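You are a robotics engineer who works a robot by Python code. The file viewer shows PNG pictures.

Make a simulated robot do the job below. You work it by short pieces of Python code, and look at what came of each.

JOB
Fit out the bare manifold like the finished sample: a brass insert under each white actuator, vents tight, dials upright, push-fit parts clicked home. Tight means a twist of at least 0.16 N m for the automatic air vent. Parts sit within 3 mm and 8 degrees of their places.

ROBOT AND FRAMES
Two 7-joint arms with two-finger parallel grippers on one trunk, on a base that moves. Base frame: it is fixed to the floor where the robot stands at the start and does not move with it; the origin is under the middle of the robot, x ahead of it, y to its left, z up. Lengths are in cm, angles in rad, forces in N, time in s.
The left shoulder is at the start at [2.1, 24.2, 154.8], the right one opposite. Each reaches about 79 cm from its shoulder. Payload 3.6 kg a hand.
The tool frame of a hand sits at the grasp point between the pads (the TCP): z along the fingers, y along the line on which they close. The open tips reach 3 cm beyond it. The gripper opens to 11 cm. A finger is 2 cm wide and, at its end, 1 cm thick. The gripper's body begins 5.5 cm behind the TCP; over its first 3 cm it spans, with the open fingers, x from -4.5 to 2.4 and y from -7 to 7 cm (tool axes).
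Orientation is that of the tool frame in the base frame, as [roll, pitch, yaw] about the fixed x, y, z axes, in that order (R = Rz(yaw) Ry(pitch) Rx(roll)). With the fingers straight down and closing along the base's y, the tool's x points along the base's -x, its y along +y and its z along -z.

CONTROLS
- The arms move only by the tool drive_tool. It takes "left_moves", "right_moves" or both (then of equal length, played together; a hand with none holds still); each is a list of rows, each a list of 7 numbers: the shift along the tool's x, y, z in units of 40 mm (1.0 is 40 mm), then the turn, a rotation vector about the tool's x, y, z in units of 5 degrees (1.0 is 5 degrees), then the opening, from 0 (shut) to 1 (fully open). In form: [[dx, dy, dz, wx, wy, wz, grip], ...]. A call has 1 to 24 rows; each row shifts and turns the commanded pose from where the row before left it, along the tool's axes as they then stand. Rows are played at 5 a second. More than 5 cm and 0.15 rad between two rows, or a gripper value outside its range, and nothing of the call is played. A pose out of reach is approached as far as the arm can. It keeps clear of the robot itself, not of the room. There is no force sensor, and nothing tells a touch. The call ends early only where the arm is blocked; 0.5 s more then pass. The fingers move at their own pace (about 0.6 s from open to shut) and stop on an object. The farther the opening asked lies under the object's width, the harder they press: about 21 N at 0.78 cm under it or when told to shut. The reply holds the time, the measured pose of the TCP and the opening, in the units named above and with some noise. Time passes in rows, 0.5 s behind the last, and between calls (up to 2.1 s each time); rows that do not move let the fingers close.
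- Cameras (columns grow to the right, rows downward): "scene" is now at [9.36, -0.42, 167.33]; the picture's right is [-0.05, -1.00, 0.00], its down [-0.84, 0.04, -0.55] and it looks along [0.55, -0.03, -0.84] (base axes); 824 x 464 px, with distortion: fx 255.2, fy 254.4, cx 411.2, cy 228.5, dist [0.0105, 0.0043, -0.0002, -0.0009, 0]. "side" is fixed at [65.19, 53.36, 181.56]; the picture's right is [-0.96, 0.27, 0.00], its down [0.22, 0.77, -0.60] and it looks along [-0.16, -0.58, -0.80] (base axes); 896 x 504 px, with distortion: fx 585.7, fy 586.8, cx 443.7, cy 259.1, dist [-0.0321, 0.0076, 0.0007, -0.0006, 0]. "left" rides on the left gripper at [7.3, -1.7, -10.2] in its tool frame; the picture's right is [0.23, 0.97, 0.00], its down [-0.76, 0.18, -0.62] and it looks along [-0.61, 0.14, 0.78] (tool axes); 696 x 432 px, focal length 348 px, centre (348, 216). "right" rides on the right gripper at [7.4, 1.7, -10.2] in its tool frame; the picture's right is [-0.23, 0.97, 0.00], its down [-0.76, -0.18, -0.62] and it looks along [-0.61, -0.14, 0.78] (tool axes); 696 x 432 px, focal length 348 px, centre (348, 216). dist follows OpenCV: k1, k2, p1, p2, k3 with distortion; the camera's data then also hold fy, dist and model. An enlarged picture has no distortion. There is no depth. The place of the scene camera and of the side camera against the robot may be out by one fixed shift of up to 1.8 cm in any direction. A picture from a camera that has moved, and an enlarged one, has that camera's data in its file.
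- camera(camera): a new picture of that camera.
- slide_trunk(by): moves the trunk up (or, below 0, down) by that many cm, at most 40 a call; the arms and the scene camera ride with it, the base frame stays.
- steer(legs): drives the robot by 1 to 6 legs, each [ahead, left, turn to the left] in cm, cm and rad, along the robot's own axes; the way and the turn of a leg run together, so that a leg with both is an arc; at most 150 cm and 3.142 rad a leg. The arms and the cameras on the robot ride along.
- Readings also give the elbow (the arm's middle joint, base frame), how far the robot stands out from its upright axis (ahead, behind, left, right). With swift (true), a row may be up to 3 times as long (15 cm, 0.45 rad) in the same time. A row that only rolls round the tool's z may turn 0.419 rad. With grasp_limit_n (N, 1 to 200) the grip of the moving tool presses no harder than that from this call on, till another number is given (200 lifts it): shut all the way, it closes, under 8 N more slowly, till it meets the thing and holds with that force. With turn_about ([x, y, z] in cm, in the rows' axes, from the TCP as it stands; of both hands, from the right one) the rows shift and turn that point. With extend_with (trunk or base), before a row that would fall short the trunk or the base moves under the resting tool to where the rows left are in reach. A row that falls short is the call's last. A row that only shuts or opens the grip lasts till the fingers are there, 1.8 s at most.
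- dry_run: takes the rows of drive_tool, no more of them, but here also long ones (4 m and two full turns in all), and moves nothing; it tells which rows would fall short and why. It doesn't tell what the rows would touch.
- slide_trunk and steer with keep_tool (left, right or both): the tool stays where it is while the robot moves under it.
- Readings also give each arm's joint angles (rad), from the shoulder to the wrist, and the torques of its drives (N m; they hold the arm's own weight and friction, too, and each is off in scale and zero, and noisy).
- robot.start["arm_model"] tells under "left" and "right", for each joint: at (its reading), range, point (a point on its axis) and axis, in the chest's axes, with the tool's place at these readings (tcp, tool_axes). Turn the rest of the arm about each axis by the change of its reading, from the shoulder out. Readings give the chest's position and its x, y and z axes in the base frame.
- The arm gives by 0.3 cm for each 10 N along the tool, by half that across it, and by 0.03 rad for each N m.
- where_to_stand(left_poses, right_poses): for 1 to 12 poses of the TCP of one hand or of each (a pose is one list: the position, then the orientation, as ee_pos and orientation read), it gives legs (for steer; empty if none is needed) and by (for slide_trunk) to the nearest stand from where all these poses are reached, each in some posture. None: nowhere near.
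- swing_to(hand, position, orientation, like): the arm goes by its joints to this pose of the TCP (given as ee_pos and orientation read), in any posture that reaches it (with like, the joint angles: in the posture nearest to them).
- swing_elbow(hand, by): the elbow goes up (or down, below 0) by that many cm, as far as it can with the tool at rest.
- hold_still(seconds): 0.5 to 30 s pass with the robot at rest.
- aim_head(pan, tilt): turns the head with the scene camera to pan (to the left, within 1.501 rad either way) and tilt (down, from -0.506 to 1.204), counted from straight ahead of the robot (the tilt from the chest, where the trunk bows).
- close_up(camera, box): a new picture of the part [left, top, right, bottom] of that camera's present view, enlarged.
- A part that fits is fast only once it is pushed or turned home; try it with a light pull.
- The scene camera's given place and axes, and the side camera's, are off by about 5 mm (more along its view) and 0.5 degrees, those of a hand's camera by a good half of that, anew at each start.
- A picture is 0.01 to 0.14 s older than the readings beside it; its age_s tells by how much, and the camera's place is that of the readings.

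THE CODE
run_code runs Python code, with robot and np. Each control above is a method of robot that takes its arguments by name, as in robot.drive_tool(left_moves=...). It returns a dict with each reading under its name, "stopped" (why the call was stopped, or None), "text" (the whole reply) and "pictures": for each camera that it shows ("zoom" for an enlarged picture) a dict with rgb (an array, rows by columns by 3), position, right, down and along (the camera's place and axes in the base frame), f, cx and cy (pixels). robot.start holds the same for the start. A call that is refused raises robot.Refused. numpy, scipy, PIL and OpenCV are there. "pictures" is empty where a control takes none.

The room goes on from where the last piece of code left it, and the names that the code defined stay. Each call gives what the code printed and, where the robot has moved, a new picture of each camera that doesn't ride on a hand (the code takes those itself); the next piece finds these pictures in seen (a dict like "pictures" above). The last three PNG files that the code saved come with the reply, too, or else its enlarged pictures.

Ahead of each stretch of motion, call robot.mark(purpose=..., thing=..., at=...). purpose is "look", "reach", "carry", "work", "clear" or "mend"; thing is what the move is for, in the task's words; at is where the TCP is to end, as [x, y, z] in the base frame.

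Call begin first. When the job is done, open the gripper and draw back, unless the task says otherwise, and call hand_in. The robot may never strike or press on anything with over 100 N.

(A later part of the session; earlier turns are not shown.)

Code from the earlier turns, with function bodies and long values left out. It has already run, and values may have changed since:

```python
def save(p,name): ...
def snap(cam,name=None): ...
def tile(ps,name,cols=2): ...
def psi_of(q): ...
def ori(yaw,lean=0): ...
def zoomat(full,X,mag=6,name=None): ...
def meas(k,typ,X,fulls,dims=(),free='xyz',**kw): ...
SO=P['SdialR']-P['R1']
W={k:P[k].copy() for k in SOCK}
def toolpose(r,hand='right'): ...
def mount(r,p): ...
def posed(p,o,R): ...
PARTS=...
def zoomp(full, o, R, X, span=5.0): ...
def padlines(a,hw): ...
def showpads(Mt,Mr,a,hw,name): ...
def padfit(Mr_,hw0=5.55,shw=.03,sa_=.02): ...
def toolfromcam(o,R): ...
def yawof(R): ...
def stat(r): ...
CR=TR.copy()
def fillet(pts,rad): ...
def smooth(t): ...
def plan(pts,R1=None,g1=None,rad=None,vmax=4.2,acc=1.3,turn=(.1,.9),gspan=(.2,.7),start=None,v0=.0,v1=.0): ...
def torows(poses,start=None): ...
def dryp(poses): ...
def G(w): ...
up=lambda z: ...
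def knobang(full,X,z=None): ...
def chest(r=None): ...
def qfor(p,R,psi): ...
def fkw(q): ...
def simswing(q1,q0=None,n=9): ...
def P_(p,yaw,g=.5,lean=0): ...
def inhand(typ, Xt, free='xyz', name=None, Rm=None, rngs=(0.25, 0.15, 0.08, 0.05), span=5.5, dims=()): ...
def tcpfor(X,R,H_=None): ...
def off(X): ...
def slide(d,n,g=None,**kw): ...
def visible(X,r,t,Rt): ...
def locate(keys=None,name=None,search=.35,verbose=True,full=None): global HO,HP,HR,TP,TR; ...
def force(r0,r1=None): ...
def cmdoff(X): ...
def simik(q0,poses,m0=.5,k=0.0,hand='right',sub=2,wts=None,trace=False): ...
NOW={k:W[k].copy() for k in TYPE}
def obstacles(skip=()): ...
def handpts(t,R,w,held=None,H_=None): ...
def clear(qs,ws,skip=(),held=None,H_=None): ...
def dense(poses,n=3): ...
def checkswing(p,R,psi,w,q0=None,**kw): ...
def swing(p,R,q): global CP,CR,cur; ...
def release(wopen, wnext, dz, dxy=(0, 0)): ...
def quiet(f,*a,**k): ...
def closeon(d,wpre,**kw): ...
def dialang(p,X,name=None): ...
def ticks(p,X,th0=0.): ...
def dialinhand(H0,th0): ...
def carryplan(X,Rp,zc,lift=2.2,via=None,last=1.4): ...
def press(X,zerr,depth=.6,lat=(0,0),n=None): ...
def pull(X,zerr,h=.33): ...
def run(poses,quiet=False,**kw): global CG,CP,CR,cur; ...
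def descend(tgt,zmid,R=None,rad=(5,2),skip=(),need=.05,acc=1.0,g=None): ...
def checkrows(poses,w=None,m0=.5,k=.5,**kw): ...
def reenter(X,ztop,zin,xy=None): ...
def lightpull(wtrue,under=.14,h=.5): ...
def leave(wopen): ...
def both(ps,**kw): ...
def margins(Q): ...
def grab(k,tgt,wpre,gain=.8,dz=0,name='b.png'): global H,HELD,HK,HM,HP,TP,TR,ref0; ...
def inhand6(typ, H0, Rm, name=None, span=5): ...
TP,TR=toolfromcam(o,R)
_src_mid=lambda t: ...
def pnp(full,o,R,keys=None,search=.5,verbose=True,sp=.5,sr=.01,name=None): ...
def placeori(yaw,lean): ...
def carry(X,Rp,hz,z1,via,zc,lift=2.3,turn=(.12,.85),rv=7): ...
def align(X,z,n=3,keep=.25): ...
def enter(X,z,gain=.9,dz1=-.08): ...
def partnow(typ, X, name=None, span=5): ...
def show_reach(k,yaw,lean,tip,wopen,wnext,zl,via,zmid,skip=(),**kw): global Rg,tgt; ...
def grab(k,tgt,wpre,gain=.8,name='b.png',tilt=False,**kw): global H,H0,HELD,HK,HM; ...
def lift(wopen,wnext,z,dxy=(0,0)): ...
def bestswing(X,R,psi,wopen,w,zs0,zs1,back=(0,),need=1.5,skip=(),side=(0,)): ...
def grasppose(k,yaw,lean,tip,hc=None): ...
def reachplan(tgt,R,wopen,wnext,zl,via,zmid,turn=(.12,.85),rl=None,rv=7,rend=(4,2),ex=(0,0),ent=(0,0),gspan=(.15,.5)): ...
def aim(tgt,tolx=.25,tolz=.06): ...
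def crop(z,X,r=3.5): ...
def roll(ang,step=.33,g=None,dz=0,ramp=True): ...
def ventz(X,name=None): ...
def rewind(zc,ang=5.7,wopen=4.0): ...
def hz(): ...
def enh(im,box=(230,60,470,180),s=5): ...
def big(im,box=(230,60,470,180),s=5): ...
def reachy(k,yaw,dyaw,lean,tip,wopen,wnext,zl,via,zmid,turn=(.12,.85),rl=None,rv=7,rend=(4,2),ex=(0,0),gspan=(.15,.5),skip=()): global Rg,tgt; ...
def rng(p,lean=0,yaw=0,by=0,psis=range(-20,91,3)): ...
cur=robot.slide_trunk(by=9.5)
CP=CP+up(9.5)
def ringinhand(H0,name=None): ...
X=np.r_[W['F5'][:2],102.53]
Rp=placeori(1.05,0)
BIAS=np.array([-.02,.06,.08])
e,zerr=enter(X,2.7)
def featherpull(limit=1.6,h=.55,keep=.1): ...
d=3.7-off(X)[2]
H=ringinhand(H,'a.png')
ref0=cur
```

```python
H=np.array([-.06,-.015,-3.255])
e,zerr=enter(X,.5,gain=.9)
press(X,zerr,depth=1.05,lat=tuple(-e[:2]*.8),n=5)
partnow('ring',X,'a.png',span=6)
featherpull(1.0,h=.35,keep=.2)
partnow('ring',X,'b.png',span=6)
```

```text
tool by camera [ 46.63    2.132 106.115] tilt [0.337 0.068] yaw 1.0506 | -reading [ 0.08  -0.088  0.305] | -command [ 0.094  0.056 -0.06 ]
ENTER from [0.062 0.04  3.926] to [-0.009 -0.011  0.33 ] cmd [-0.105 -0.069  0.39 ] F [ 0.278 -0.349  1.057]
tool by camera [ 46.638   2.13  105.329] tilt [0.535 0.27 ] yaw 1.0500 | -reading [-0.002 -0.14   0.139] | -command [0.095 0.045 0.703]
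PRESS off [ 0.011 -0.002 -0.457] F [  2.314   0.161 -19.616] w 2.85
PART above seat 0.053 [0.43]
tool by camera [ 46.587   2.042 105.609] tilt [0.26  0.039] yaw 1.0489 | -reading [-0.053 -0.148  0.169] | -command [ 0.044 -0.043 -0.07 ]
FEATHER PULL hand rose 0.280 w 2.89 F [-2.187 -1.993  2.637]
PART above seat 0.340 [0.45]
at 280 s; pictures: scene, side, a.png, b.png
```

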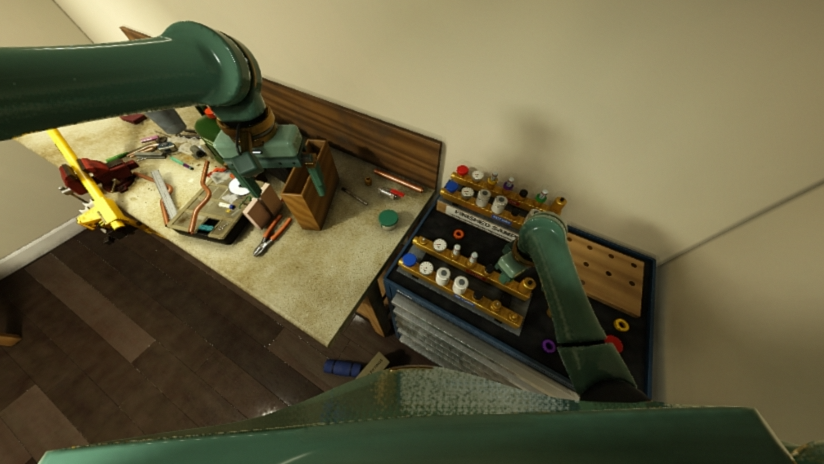

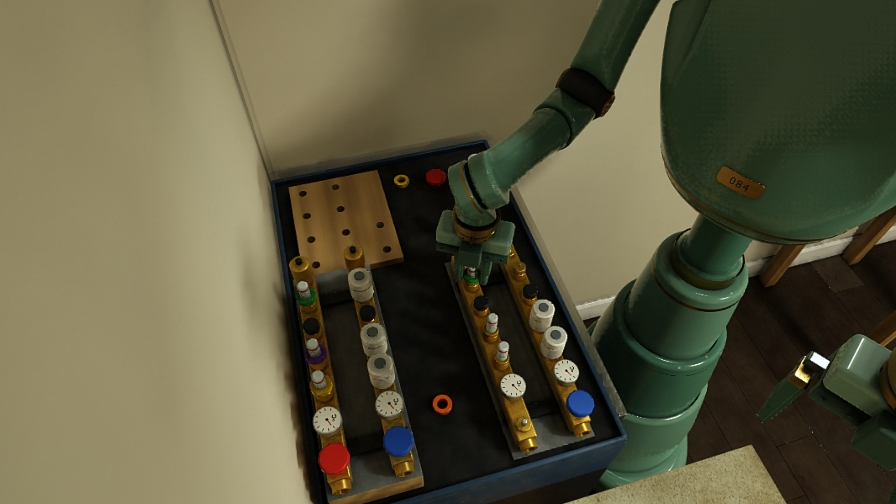

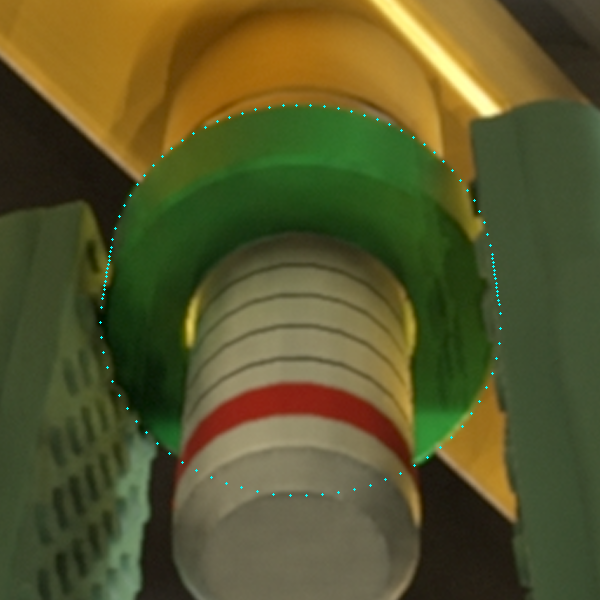

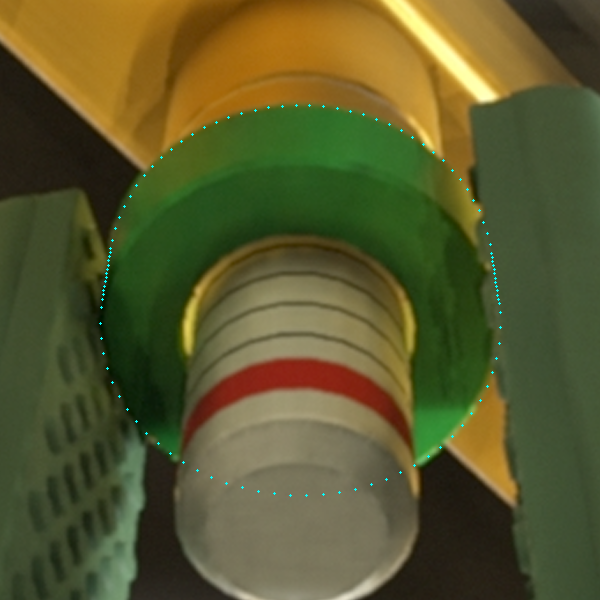

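```python
for nm,p in(('ventB',W['ventB']+up(4.5)),('R6',W['R6']+up(4.9)),('R6+',W['R6']+up(7.5))):
    for psi in(0,10,20,30): s=qfor(p,ori(0),psi);print(nm,psi,s[0],s[2])
stat(cur)
```

```text
ventB 0 [-0.052 -0.029  0.51   1.643  0.624 -1.923  0.675] [ 17.344 -14.009 122.266]
ventB 10 [-0.105  0.082  0.387  1.643  0.733 -1.912  0.802] [ 17.756 -17.451 122.472]
ventB 20 [-0.145  0.198  0.269  1.643  0.83  -1.88   0.916] [ 18.61  -20.764 123.071]
ventB 30 [-0.172  0.318  0.152  1.643  0.914 -1.829  1.018] [ 19.881 -23.846 124.045]
R6 0 [-0.228 -0.021  0.091  1.976  0.757 -2.167  1.227] [ 12.506 -15.991 122.556]
R6 10 [-0.234  0.119 -0.013  1.976  0.862 -2.153  1.371] [ 14.588 -19.485 122.788]
R6 20 [-0.225  0.259 -0.118  1.976  0.95  -2.113  1.498] [ 17.089 -22.627 123.471]
R6 30 [-0.199  0.397 -0.23   1.976  1.02  -2.05   1.608] [ 19.935 -25.321 124.585]
R6+ 0 [-0.218 -0.02   0.091  2.058  0.855 -2.32   1.325] [ 12.782 -15.851 122.515]
R6+ 10 [-0.225  0.124 -0.007  2.058  0.966 -2.303  1.473] [ 14.92  -19.462 122.766]
R6+ 20 [-0.216  0.267 -0.107  2.058  1.053 -2.255  1.598] [ 17.472 -22.72  123.509]
R6+ 30 [-0.192  0.41  -0.214  2.058  1.119 -2.181  1.702] [ 20.359 -25.525 124.72 ]
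t 279.8 pos [46.64, 2.19, 105.44] ori [-3.138, 0.002, -2.09] w 2.89 elbow [22.84, -14.24, 122.7] psi 10 
  q [0.08, 0.134, -0.054, 1.665, 0.883, -2.149, 0.326] tau [7.76, 1.39, 1.84, 6.34, 0.12, -0.32, 0.03] chest [1.88, 5.6, 153.37] stopped None
at 280 s; pictures: none, as the robot has not moved
```

```python
def rollplan(pre,pts,yaw0,yaw1,g1,rad,turn,gspan=(.3,.6),step=.36):
    # pre: rows that also level the hand; then a path whose rows only roll
    R0=ori(yaw0);pre=[(p,R0 if i==len(pre)-1 else R,g) for i,(p,R,g) in enumerate(pre)]
    return pre+plany(pts,ori(yaw1),g1,rad=rad,start=pre[-1],turn=turn,gspan=gspan,dyaw=yaw1-yaw0,step=step)
NOW['green']=X.copy();HELD=None
tgt,Rg=grasppose('ventB',3.6,0,1.45);c=tgt-BIAS;b=CP+up(-.36)
ps=rollplan([(b,CR,0.),(b,CR,G(3.9))],[[b[0],b[1],110.8],[46.3,-7,110.8],[c[0],c[1],108],c],1.05,3.6,G(4.5),[(1.6,3),4,(3,3)],(.17,.8))
Q=checkrows(ps,m0=0,k=0,skip=['ventB']);dryp(ps)
print(np.c_[np.array([p[0] for p in ps]),Q[:,6],np.array(torows(ps))[:,3:6]*np.radians(5)])
```

```text
psi [10, 10, 5, 17, 33, 46, 55, 54] q end [-0.173  0.61  -0.146  1.637  1.065 -1.636 -2.385] elbow [ 24.333 -29.711 127.664] min elbow y -31.7 min margin 0.41
  clearance [('wallR', (-1.58, 38, 51)), ('m3', (-1.16, 0, 15)), ('green', (-1.11, 2, 15)), ('F5', (0.62, 2, 38)), ('mat', (1.37, 47, 1))]
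dry 16 every row is in reach
[[ 46.543   2.085 105.319   0.316   0.      0.      0.   ]
 [ 46.543   2.085 105.319   0.317  -0.004   0.003   0.   ]
 [ 46.543   2.085 105.938   0.331   0.      0.      0.   ]
 [ 46.543   2.085 107.702   0.371   0.      0.      0.   ]
 [ 46.541   2.005 109.677   0.418   0.      0.      0.   ]
 [ 46.504   0.616 110.655   0.277   0.      0.     -0.204]
 [ 46.442  -1.688 110.8    -0.007   0.      0.     -0.336]
 [ 46.385  -3.822 110.785  -0.326   0.      0.     -0.338]
 [ 46.33   -5.863 110.598  -0.675   0.      0.     -0.338]
 [ 46.277  -7.852 110.158  -1.048  -0.      0.     -0.338]
 [ 46.225  -9.797 109.385  -1.439   0.      0.     -0.338]
 [ 46.177 -11.559 108.025  -1.844  -0.      0.     -0.338]
 [ 46.152 -12.5   105.679  -2.238   0.      0.     -0.32 ]
 [ 46.151 -12.537 102.854  -2.32    0.      0.      0.   ]
 [ 46.151 -12.537 101.09   -2.369   0.      0.      0.   ]
 [ 46.151 -12.537 100.47   -2.385   0.      0.      0.   ]]
at 280 s; pictures: scene, side
```

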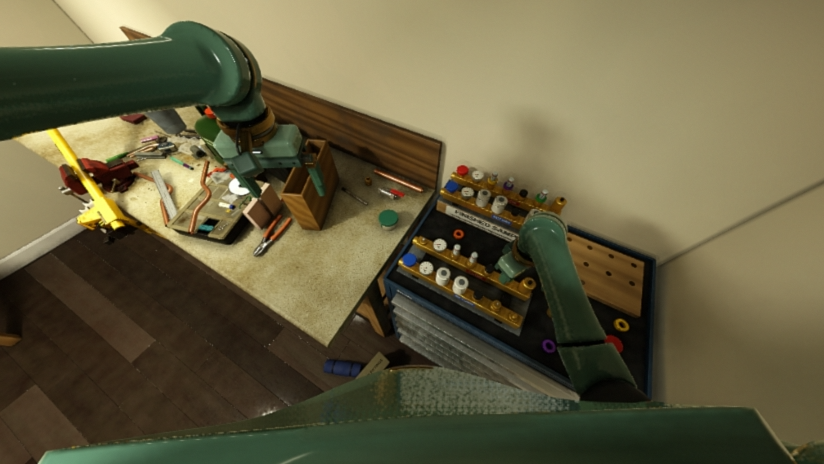

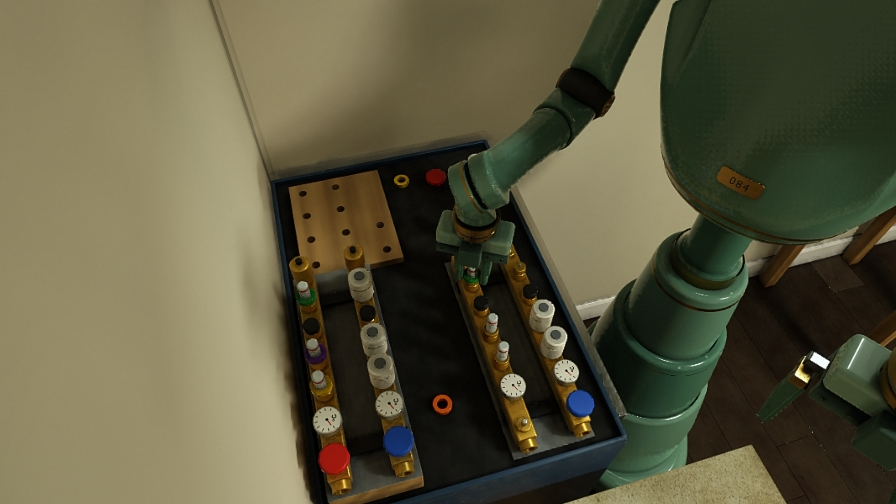

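```python
p=W['R6']+up(4.7)
print([(psi,round(qfor(p,ori(2),psi)[2][1],1)) for psi in range(0,100,10)])
for psi0 in(20,30,40):
  for m0,k in((0,0),(.4,.5)):
    y0=1.55+2.85;q=qfor(p,ori(0),psi0)[0].copy();y0=q[6]+2.85;q[6]=-2.85;out=[]
    yaw=y0
    for st in range(4):
        sg=-1 if st%2==0 else 1;n=0
        while (sg<0 and q[6]<2.75) or (sg>0 and q[6]>-2.75):
            yaw+=sg*.1;q=simik(q,[(p,ori(yaw),0)],m0,k)[-1];n+=1
            if n>90: break
        out.append((round(yaw,1),int(np.degrees(psi_of(q))),round(fkw(q)[2][1],1),round(q[1],2)))
    print(psi0,m0,round(y0,2),out)
```

```text
[(0, np.float64(-16.0)), (10, np.float64(-19.5)), (20, np.float64(-22.6)), (30, np.float64(-25.3)), (40, np.float64(-27.5)), (50, np.float64(-29.0)), (60, np.float64(-29.9)), (70, np.float64(-30.2)), (80, np.float64(-29.8)), (90, np.float64(-28.7))]
20 0 4.34 [(np.float64(-2.1), -27, np.float64(-5.2), np.float64(-0.4)), (np.float64(4.7), 73, np.float64(-30.1), np.float64(0.9)), (np.float64(-2.0), -24, np.float64(-6.5), np.float64(-0.36)), (np.float64(4.7), 74, np.float64(-30.1), np.float64(0.91))]
20 0.4 4.34 [(np.float64(-1.8), -12, np.float64(-11.3), np.float64(-0.19)), (np.float64(4.8), 81, np.float64(-29.7), np.float64(0.96)), (np.float64(-1.8), -12, np.float64(-11.3), np.float64(-0.19)), (np.float64(4.8), 81, np.float64(-29.7), np.float64(0.96))]
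30 0 4.45 [(np.float64(-2.0), -27, np.float64(-5.2), np.float64(-0.4)), (np.float64(4.8), 73, np.float64(-30.1), np.float64(0.9)), (np.float64(-2.0), -26, np.float64(-5.7), np.float64(-0.39)), (np.float64(4.8), 74, np.float64(-30.1), np.float64(0.91))]
30 0.4 4.45 [(np.float64(-1.7), -12, np.float64(-11.4), np.float64(-0.19)), (np.float64(4.8), 78, np.float64(-29.8), np.float64(0.94)), (np.float64(-1.7), -12, np.float64(-11.4), np.float64(-0.19)), (np.float64(4.8), 78, np.float64(-29.8), np.float64(0.94))]
40 0 4.55 [(np.float64(-2.1), -27, np.float64(-5.2), np.float64(-0.4)), (np.float64(4.7), 73, np.float64(-30.1), np.float64(0.9)), (np.float64(-2.0), -24, np.float64(-6.5), np.float64(-0.36)), (np.float64(4.7), 74, np.float64(-30.1), np.float64(0.91))]
40 0.4 4.55 [(np.float64(-1.8), -12, np.float64(-11.4), np.float64(-0.19)), (np.float64(4.7), 78, np.float64(-29.8), np.float64(0.94)), (np.float64(-1.8), -12, np.float64(-11.4), np.float64(-0.19)), (np.float64(4.7), 78, np.float64(-29.8), np.float64(0.94))]
at 280 s; pictures: none, as the robot has not moved
```

```python
cur_=cur
def strokes(by,psi0,m0,k,lim=2.8):
    global cur
    cur=dict(cur_);cur['chest position']=list(np.array(cur_['chest position'])+up(by))
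    try:
        p=W['R6']+up(4.7);mx=min(qfor(p,ori(2),psi)[2][1] for psi in range(0,100,5))
        q=qfor(p,ori(0),psi0)[0].copy();yaw=q[6]+lim;q[6]=-lim;out=[];ymin=0
        for st in range(4):
            sg=-1 if st%2==0 else 1;n=0
            while (sg<0 and q[6]<lim) or (sg>0 and q[6]>-lim):
                yaw+=sg*.1;q=simik(q,[(p,ori(yaw),0)],m0,k)[-1];n+=1;ymin=min(ymin,fkw(q)[2][1])
                if n>90: break
            out.append((float(round(yaw,1)),int(np.degrees(psi_of(q))),float(round(q[5],2))))
        print(by,psi0,m0,'worst any psi %.1f'%mx,'on strokes %.1f'%ymin,'q4 %.2f'%q[3],out)
    finally: cur=cur_
for by in(-8,-6,-4,-2,3,5,7,9,11): strokes(by,30,.4,.5)
```

```text
-8 30 0.4 worst any psi -31.5 on strokes -31.4 q4 2.20 [(-0.9, 24, -2.56), (5.0, 65, -1.96), (-0.8, 35, -2.41), (5.0, 66, -1.95)]
-6 30 0.4 worst any psi -31.3 on strokes -31.3 q4 2.15 [(-1.8, -20, -2.45), (4.9, 70, -1.82), (-1.8, -20, -2.45), (4.9, 70, -1.82)]
-4 30 0.4 worst any psi -31.0 on strokes -31.0 q4 2.09 [(-1.7, -17, -2.34), (4.9, 73, -1.72), (-1.7, -17, -2.34), (4.9, 73, -1.72)]
-2 30 0.4 worst any psi -30.6 on strokes -30.6 q4 2.03 [(-1.8, -17, -2.22), (4.9, 78, -1.59), (-1.8, -17, -2.22), (4.9, 78, -1.59)]
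3 30 0.4 worst any psi -29.4 on strokes -29.4 q4 1.87 [(-2.0, -18, -1.96), (4.8, 85, -1.36), (-2.0, -18, -1.96), (4.8, 85, -1.36)]
5 30 0.4 worst any psi -28.8 on strokes -28.8 q4 1.79 [(-1.9, -15, -1.88), (4.9, 90, -1.25), (-1.9, -15, -1.88), (4.9, 90, -1.25)]
7 30 0.4 worst any psi -28.1 on strokes -28.1 q4 1.71 [(-2.0, -15, -1.78), (4.8, 92, -1.18), (-2.0, -15, -1.78), (4.8, 92, -1.18)]
9 30 0.4 worst any psi -27.3 on strokes -27.3 q4 1.63 [(-2.0, -16, -1.69), (4.9, 99, -1.06), (-2.0, -16, -1.69), (4.9, 99, -1.06)]
11 30 0.4 worst any psi -26.4 on strokes -26.4 q4 1.54 [(-2.1, -17, -1.6), (4.8, 101, -0.98), (-2.1, -17, -1.6), (4.8, 101, -0.98)]
at 280 s; pictures: none, as the robot has not moved
```

```python
cur=cur_
def leave(wopen):
    if SETDOWN: b=CP+up(-SETDOWN);return [(b,CR,0.),(b,CR,G(wopen))]
    base=np.r_[CP[:2],max(CP[2],TP[2])];return [(base,CR,G(wopen))]
SETDOWN=.36
for yaw in(0,.3):
  for via in([[49,-8,110.3]],):
    ps=show_reach('yellow',yaw,0,.27,3.9,4.1,110.8,via,104,rend=(5,3),rv=6,rl=(1.6,3),turn=(.15,.7),skip=['green','m3'])
print(np.array([p[0] for p in ps]))
```

```text
psi [10, 10, 5, 5, 7, 8, 10, 17, 24, 26] q end [-0.054  0.369  0.61   1.254  0.864 -1.72   0.414] elbow [ 23.874 -24.436 125.003] min elbow y -24.5 min margin 0.41
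  clearance [('mat', (0.19, 56, 32)), ('F5', (0.62, 2, 38)), ('ventA', (1.43, 26, 25)), ('barF', (2.01, 2, 32)), ('cap2', (2.21, 3, 24))]
dry 19 every row is in reach
  psi [10, 10, 5, 6, 10, 14, 22, 29, 30] q end [-0.081  0.406  0.555  1.254  0.91  -1.697  0.149] elbow [ 23.837 -25.556 125.428] min elbow y -25.8 min margin 0.41
  clearance [('mat', (0.19, 50, 32)), ('F5', (0.62, 2, 38)), ('ventA', (1.39, 24, 25)), ('barF', (2.01, 2, 32)), ('wallR', (2.11, 47, 21))]
dry 17 every row is in reach
[[ 46.543   2.085 105.319]
 [ 46.543   2.085 105.319]
 [ 46.543   2.085 105.976]
 [ 46.543   2.085 107.849]
 [ 46.576   1.949 109.809]
 [ 46.959   0.379 110.627]
 [ 47.684  -2.599 110.568]
 [ 48.498  -6.193 110.245]
 [ 49.103  -9.395 109.679]
 [ 49.594 -12.507 108.904]
 [ 50.043 -15.83  107.9  ]
 [ 50.551 -19.645 106.731]
 [ 51.065 -23.499 105.55 ]
 [ 51.518 -26.9   104.005]
 [ 51.726 -28.462 101.813]
 [ 51.738 -28.556  99.947]
 [ 51.738 -28.556  99.29 ]]
at 280 s; pictures: scene, side
```

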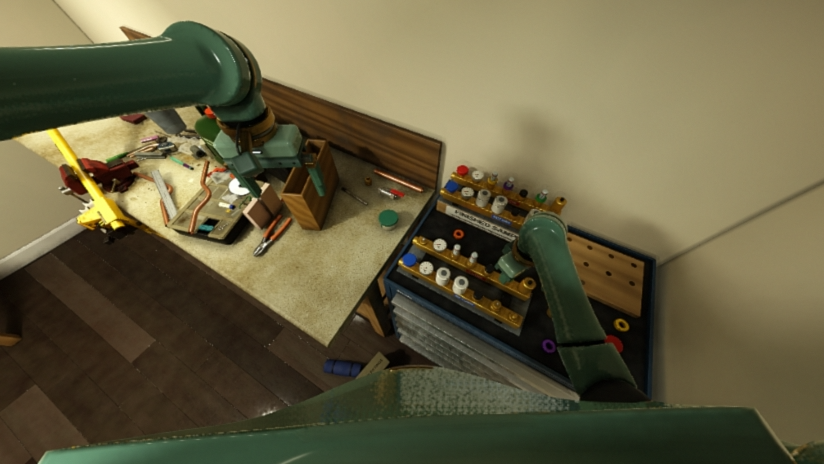

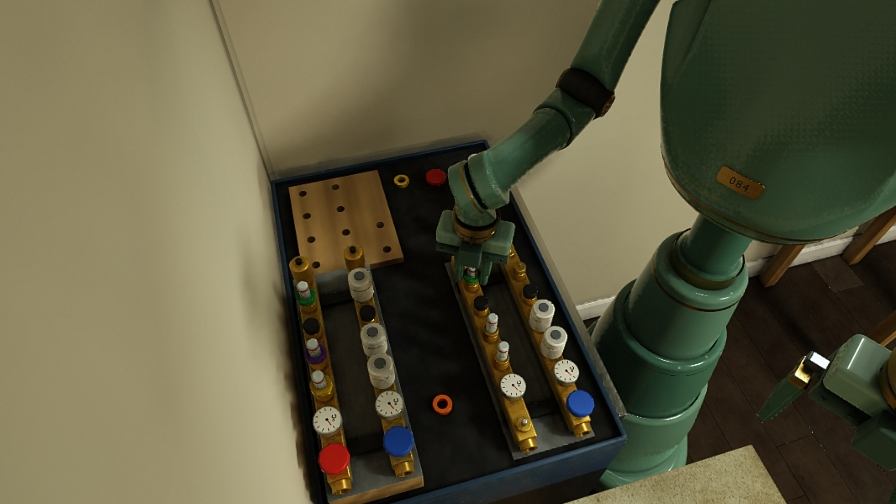

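```python
ps=show_reach('yellow',.2,0,.36,3.9,4.1,111.0,[[49,-8,110.5]],104,rend=(5,3),rv=6,rl=(1.7,3),turn=(.15,.7),skip=['green','m3'])
robot.mark(purpose='carry',thing='green ring',at=[float(a) for a in ps[0][0]])
SETDOWN=0
robot.mark(purpose='reach',thing='yellow ring',at=[float(a) for a in tgt])
run(ps,grasp_limit_n=200)
locate(full='a.png',name='b.png');print('err',TP-tgt,'tips above mat',TP[2]-3-96.1)
sd=snap('side');ovs=[];meas('g','ring',X,[sd],free='z',rngs=(.12,.08,.05));meas('Sg','ring',X+SO,[sd],free='z',rngs=(.12,.08,.05));tile(ovs,'c.png',2)
```

```text
psi [10, 10, 5, 5, 8, 11, 16, 25, 28] q end [-0.072  0.393  0.575  1.258  0.896 -1.71   0.239] elbow [ 23.818 -25.17  125.268] min elbow y -25.3 min margin 0.40
  clearance [('mat', (0.28, 53, 32)), ('F5', (0.62, 2, 38)), ('ventA', (1.61, 25, 25)), ('barF', (2.01, 2, 32)), ('wallR', (2.19, 50, 21))]
dry 18 every row is in reach
t 284.0 pos [51.49, -28.49, 99.08] ori [-3.14, -0.001, -2.937] w 4.06 elbow [23.68, -24.71, 125.05] psi 29 
  q [-0.073, 0.389, 0.579, 1.265, 0.892, -1.717, 0.239] tau [4.57, 9.52, 2.85, 6.02, 0.09, 0.11, 0.01] chest [1.87, 5.55, 153.37] stopped None
pnp ['yellow'] rms 0.09 sd [0.064 0.028 0.095]
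tool by camera [ 51.551 -28.651  99.395] tilt [ 0.123 -0.219] yaw 0.2002 | -reading [ 0.061 -0.161  0.315] | -command [-0.188 -0.095  0.015]
err [-0.168 -0.155 -0.065] tips above mat 0.2946966265742077
g [ 46.641   2.087 102.609] [[1.5, 0.0, 0.9, 0.08]] [0.77]
Sg [ 73.13    2.049 108.861] [[1.5, 0.0, 0.9, 0.08]] [0.35]
at 284 s; pictures: scene, side, b.png, a.png, c.png
```

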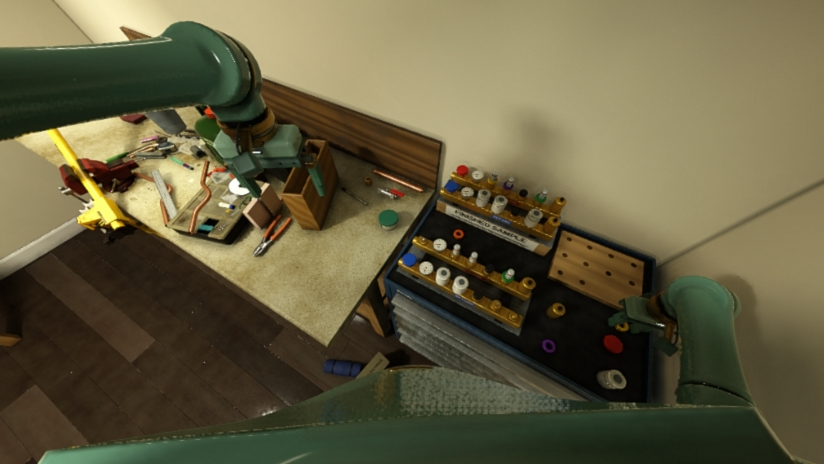

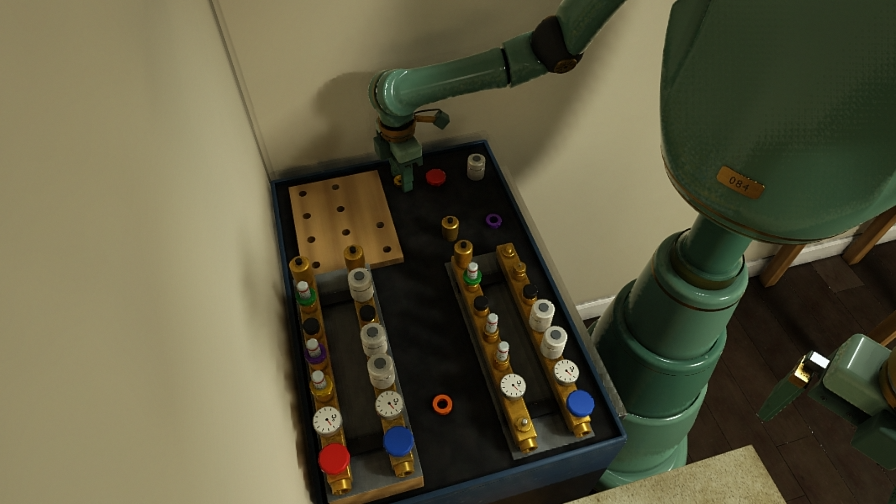

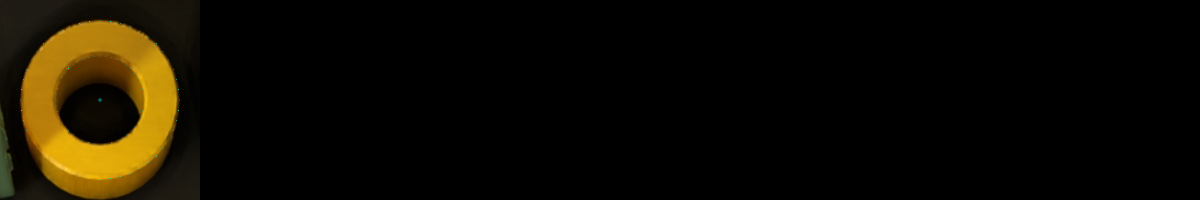

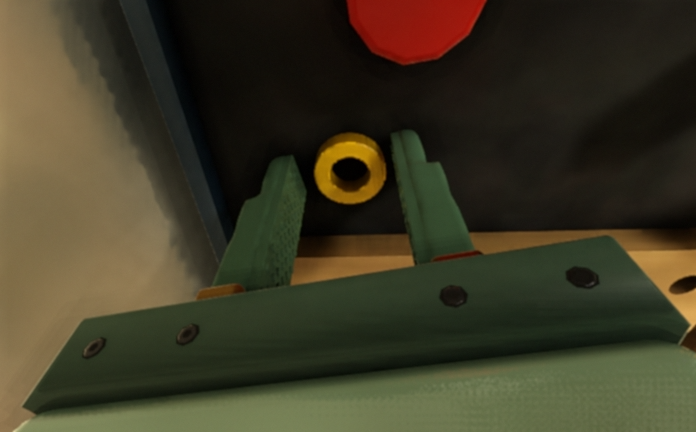

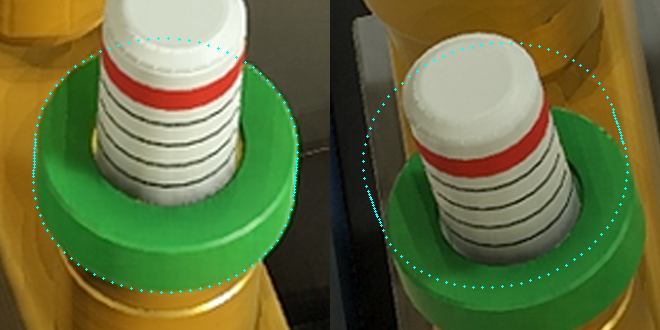

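```python
SO5=np.array([26.489,-.035,5.0]);ovs=[]
for k in('F5','F3','F2'): meas('S'+k,'ring',np.r_[W[k][:2],102.55]+SO5,[sd],free='z',rngs=(.12,.08,.05))
for k in('F6','R6'): meas('S'+k,'vent',W[k]+SO5,[sd],free='z',rngs=(.12,.08,.05))
tile(ovs,'d.png',5)
PARTS['rF5']=(np.r_[W['F5'][:2],102.56],'ring')
grab('yellow',np.r_[tgt[:2],96.1+3.22],3.8)
Hr=ringinhand(H,'c.png')
```

```text
SF5 [ 73.13    2.052 107.554] [[1.5, 0.0, 0.9, 0.08]] [0.8]
SF3 [ 73.143  12.052 107.549] [[1.5, 0.0, 0.9, 0.08]] [0.76]
SF2 [ 73.15   17.052 107.565] [[1.5, 0.0, 0.9, 0.08]] [0.8]
SF6 [ 73.131  -2.94  105.729] [[1.56, 1.2, 4.15, 0.2], [1.38, 0.0, 1.2, 0.05]] [0.69]
SR6 [ 64.734  -2.935 105.686] [[1.56, 1.2, 4.15, 0.2], [1.38, 0.0, 1.2, 0.05]] [0.64]
NO FEATURES
tool by camera [ 51.78  -28.461  99.388] tilt [ 0.051 -0.212] yaw 0.2008 | -reading [-0.06  -0.221  0.308] | -command [-0.093 -0.029  0.067]
w 2.84 moved [ 0.229  0.189 -0.007] asked [ 0.134  0.124 -0.06 ] expected [-0.068 -0.009 -3.288] F [-0.236  0.052  0.604]
in hand (upright tool frame) [ 0.121 -0.022 -3.288] [0.41] 
ring top in hand [ 0.135 -0.025 -2.398] [0.843 1.518] 0.7708333333333334
at 285 s; pictures: scene, side, a.png, b.png, c.png
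```

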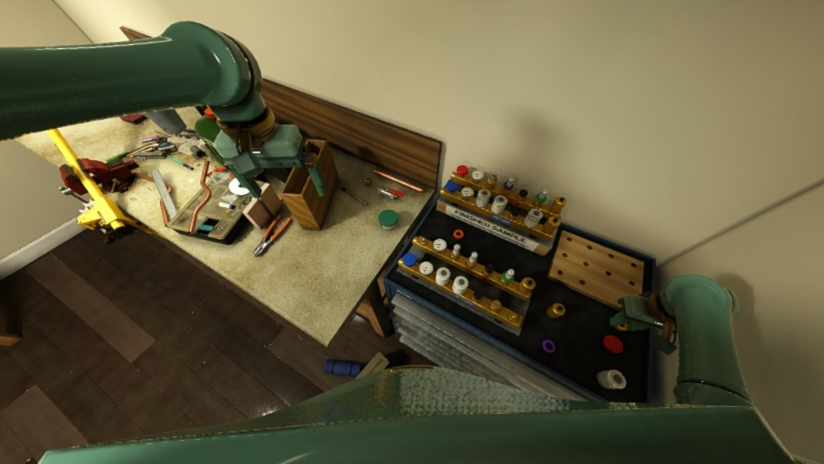

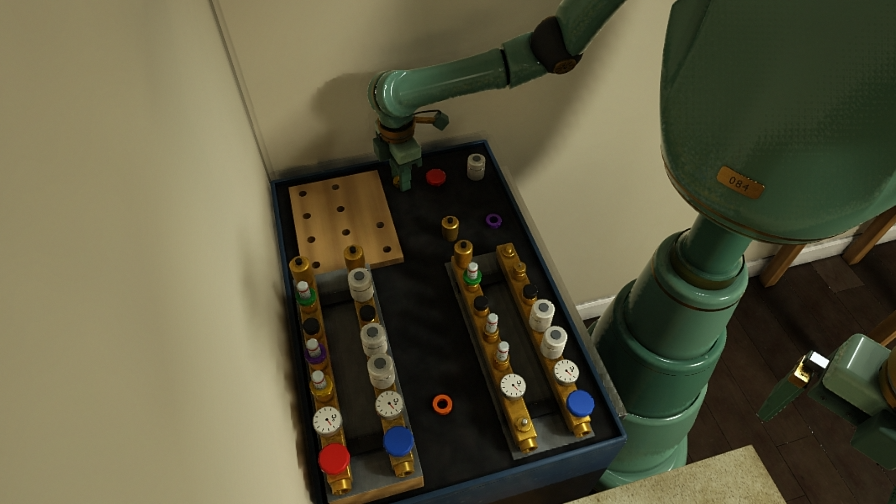

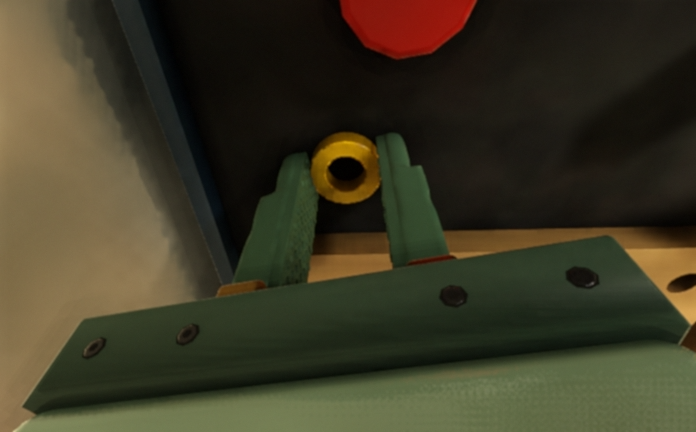

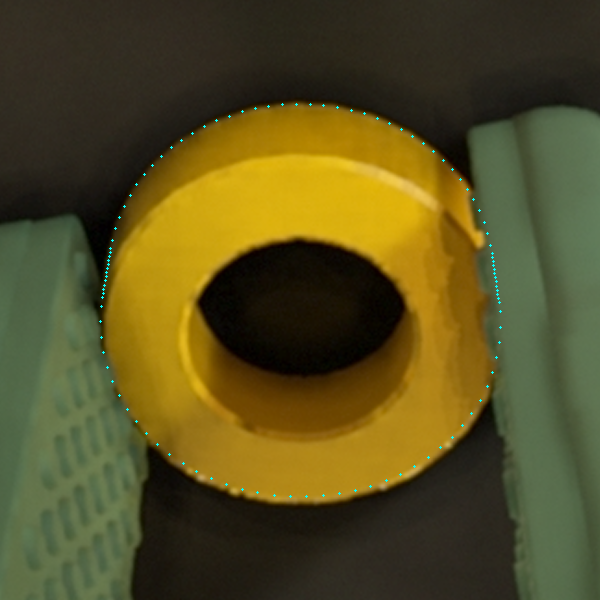

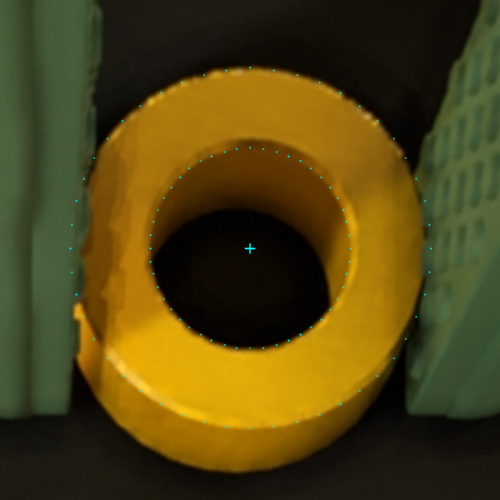

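```python
H=np.array([.07,-.025,-3.18]);HM=np.eye(3)
X=np.r_[W['F2'][:2],102.55];Rp=ori(.95,0)
ps=carry(X,Rp,4.1,104,[[52.5,-5,109.5],[50.5,11,110.9]],110.9,rv=6,lift=1.2,turn=(.3,.85))
Q=checkrows(ps,w=2.9,m0=0,k=0,skip=['yellow'],held=(1.5,0),H_=H);dryp(ps)
print(np.c_[np.array([p[0] for p in ps]),Q[:,5],Q[:,1]])
s=qfor(tcpfor(X,Rp),Rp,20);clear([s[0]],[3.9],skip=['yellow','m1'])
```

```text
psi [28, 24, 15, 7, 2, 1, -1, -2] q end [ 0.378 -0.11  -0.189  1.384  0.754 -2.216  0.61 ] elbow [ 26.084  -3.21  125.823] min elbow y -25.1 min margin 0.28
  clearance [('mat', (0.34, 0, 51)), ('m1', (0.6, 47, 53)), ('m2', (1.67, 39, 56)), ('m3', (1.88, 29, 32)), ('ventA', (2.05, 25, 32))]
dry 16 every row is in reach
[[ 51.873 -28.432  99.987  -1.743   0.387]
 [ 51.877 -28.258 101.874  -1.838   0.379]
 [ 51.92  -26.673 104.037  -1.962   0.351]
 [ 52.01  -23.282 105.209  -2.054   0.3  ]
 [ 52.117 -19.297 106.144  -2.134   0.242]
 [ 52.224 -15.311 107.08   -2.204   0.19 ]
 [ 52.331 -11.326 108.015  -2.263   0.151]
 [ 52.356  -7.324 108.876  -2.31    0.118]
 [ 52.173  -3.289 109.54   -2.339   0.088]
 [ 51.78    0.76  110.004  -2.349   0.059]
 [ 51.274   4.808 110.358  -2.343   0.031]
 [ 50.583   8.829 110.682  -2.327  -0.004]
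 [ 49.301  12.649 110.894  -2.306  -0.054]
 [ 47.7    15.319 110.87   -2.288  -0.1  ]
 [ 46.73   16.815 110.356  -2.249  -0.117]
 [ 46.62   16.985 109.75   -2.216  -0.11 ]]
  clearance [('dial2', (1.22, 0, 25)), ('F2', (1.29, 0, 15)), ('m2', (1.83, 0, 9)), ('F3', (2.11, 0, 8)), ('F1', (2.19, 0, 25))]
at 285 s; pictures: scene, side
```

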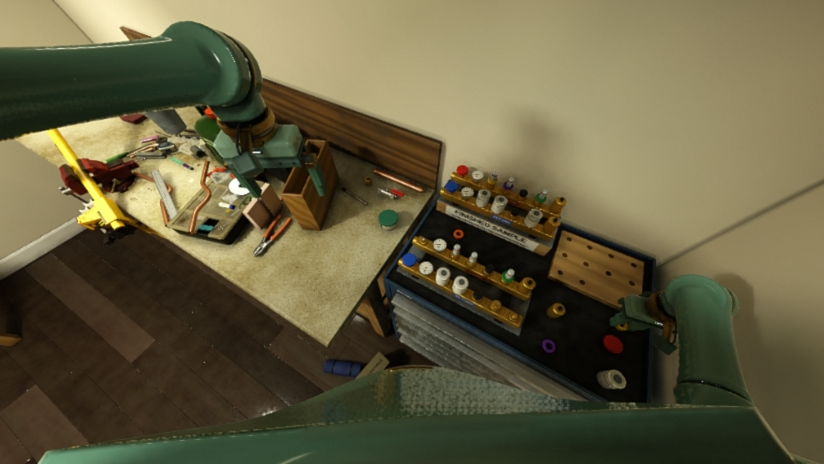

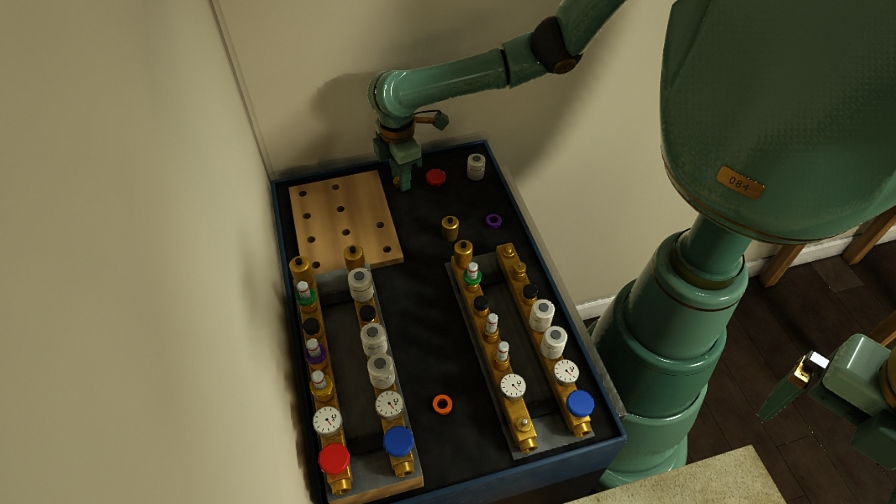

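```python
ps=carry(X,Rp,4.25,104,[[52.7,-5,109.7],[50.5,11,111.1]],111.1,rv=6,lift=1.2,turn=(.3,.85))
robot.mark(purpose='carry',thing='yellow ring',at=[float(a) for a in tcpfor(X,Rp)])
run(ps);locate(full='a.png',name='c.png');ref0=cur;print(off(X))
Hr=ringinhand(H,'b.png')
sd=snap('side');ovs=[];meas('y','ring',X+off(X),[sd],free='xy',rngs=(.2,.12,.06));print(X+off(X));tile(ovs,'d.png',1)
```

```text
t 288.3 pos [46.59, 17.08, 109.56] ori [-3.141, 0.0, -2.192] w 2.84 elbow [25.83, -2.97, 125.88] psi -3 
  q [0.377, -0.117, -0.18, 1.389, 0.749, -2.225, 0.607] tau [12.47, -2.41, 0.56, 6.51, 0.24, 0.03, -0.03] chest [1.8, 5.51, 153.34] stopped None
pnp ['dR1', 'F0', 'mF2', 'mF3'] rms 0.30 sd [0.032 0.029 0.028]
tool by camera [ 46.631  16.911 109.829] tilt [ 0.071 -0.068] yaw 0.9470 | -reading [ 0.041 -0.169  0.269] | -command [ 0.011 -0.074 -0.071]
[ 0.035 -0.138  4.099]
ring top in hand [ 0.07  -0.006 -2.29 ] [0.844 1.502] 0.53125
y [ 46.678  16.932 106.649] [[1.5, 0.0, 0.9, 0.08]] [0.49]
[ 46.696  16.949 106.649]
at 288 s; pictures: scene, side, a.png, b.png, d.png
```

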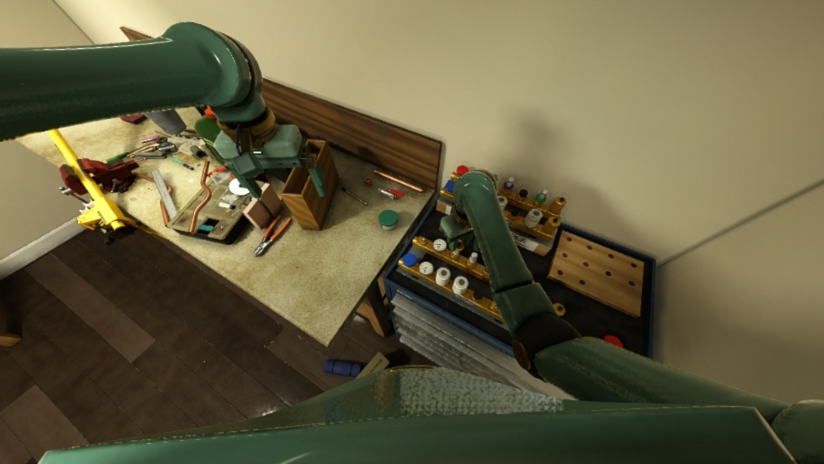

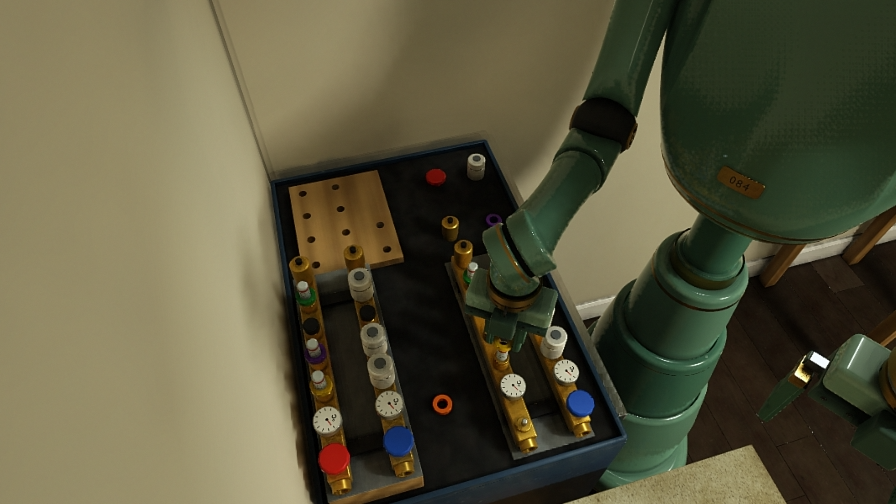

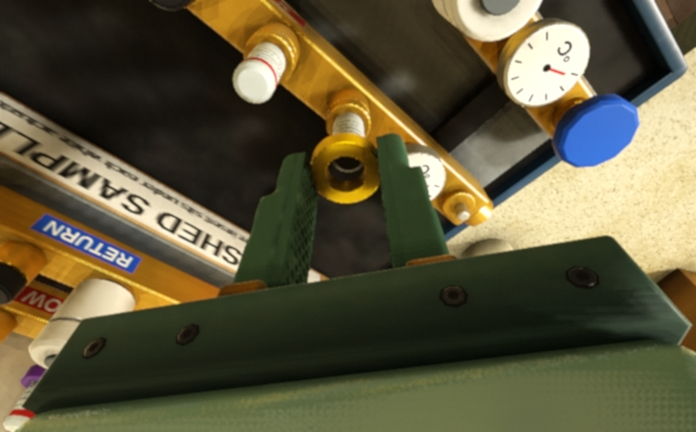

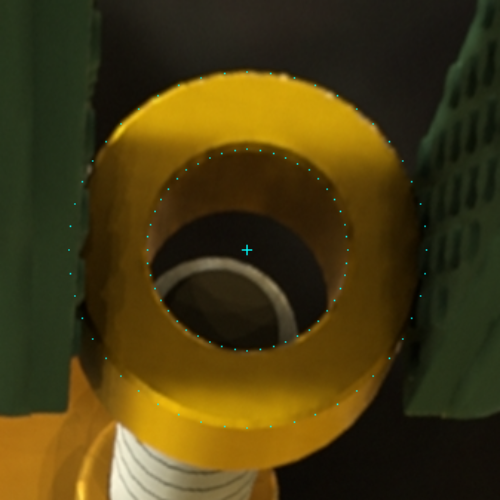

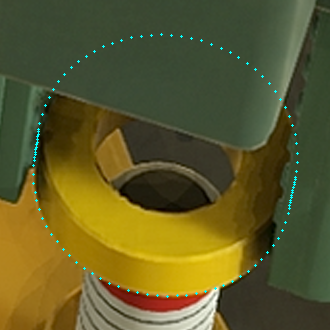

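```python
BIAS=np.array([0,0,0.]);H=np.array([.07,-.01,-3.18]);PARTS.pop('mF2')
align(X,3.75)
e,zerr=enter(X,2.7)
print(e)
assert abs(e[2]-2.7)<.25
robot.mark(purpose='work',thing='yellow ring',at=[float(a) for a in tcpfor(X,Rp)])
press(X,zerr,depth=.55,lat=tuple(-e[:2]*.6),n=8)
partnow('ring',X,'a.png',span=6)
```

```text
tool by camera [ 46.559  17.014 109.448] tilt [ 0.084 -0.015] yaw 0.9470 | -reading [-0.031 -0.226  0.118] | -command [-0.046 -0.045 -0.05 ]
ALIGN from [ 0.023 -0.129  4.099] to [-0.048 -0.023  3.718] cmd [-0.007  0.022  3.768] F [ 0.524  0.368 -0.706]
tool by camera [ 46.682  17.073 108.981] tilt [ 0.075 -0.08 ] yaw 0.9485 | -reading [-0.068 -0.257  0.131] | -command [ 0.034 -0.006  0.502]
ENTER from [-0.048 -0.023  3.718] to [0.074 0.033 3.251] cmd [0.036 0.043 2.75 ] F [  0.987   1.068 -10.142]
[0.074 0.033 3.251]
Traceback (most recent call last):
  File "code191", line 5, in <module>
    assert abs(e[2]-2.7)<.25
           ^^^^^^^^^^^^^^^^^
AssertionError
at 291 s; pictures: scene, side, 1863_zoom.png, 1864_zoom.png, 1865_zoom.png
```

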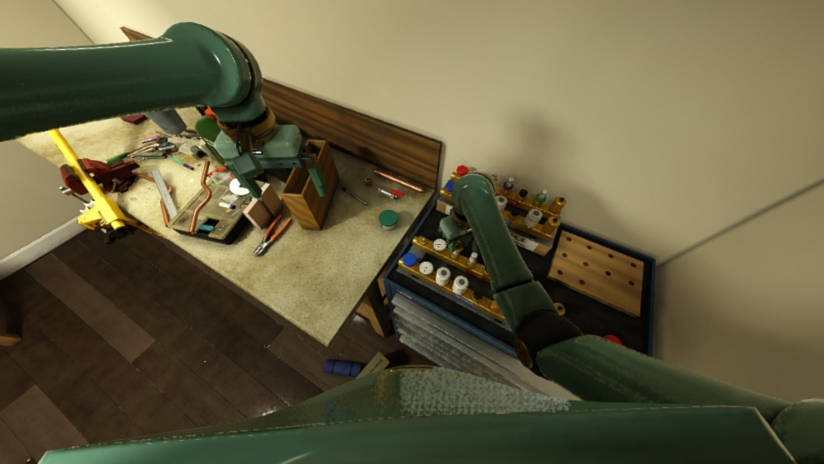

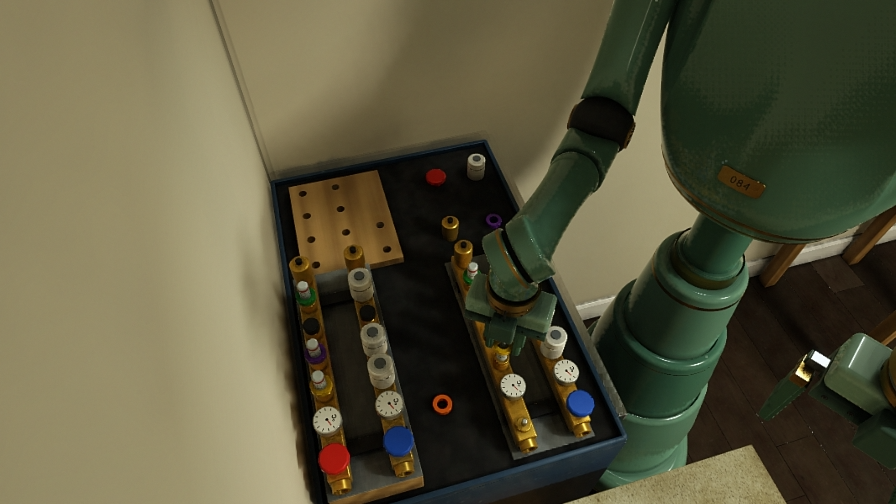

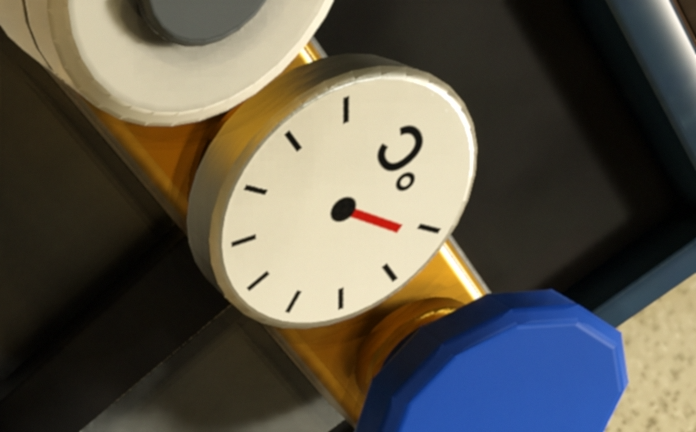

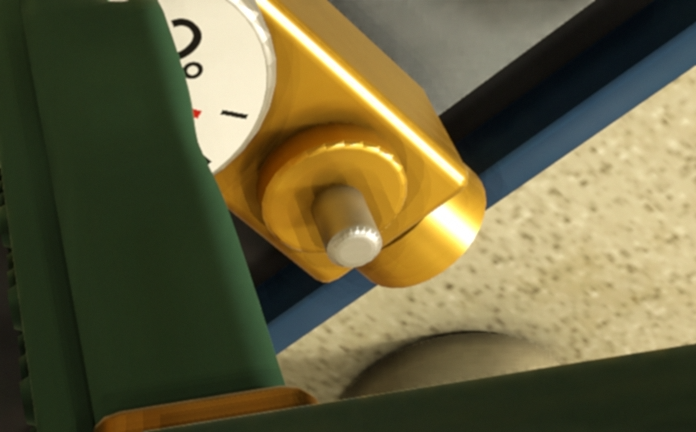

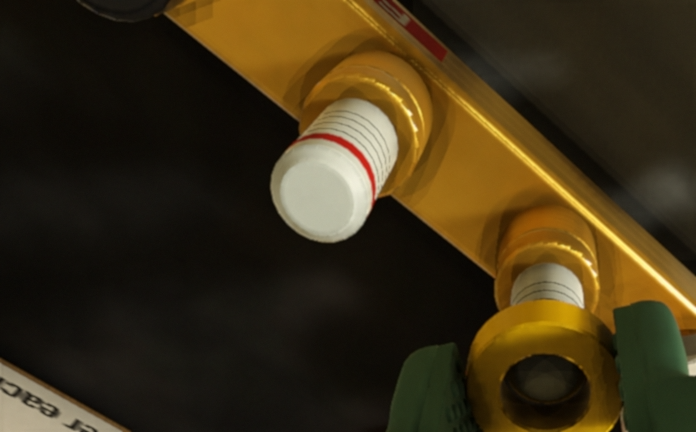

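```python
H6,R6_=inhand6('ring',H,HM,'a.png',span=5);Hr=ringinhand(H,'b.png')
z=zoomat(snap('side'),X+up(3.5),6);tile([crop(z,X+up(3.3),2.5)],'c.png',1)
```

```text
in hand [ 0.024  0.007 -3.084] tilt deg [2.086 2.042] sd [0.03  0.012 0.047 0.982 0.998] inl 1.00
ring top in hand [ 0.085 -0.01  -2.29 ] [0.828 1.471] 0.5833333333333334
at 291 s; pictures: a.png, b.png, c.png
```

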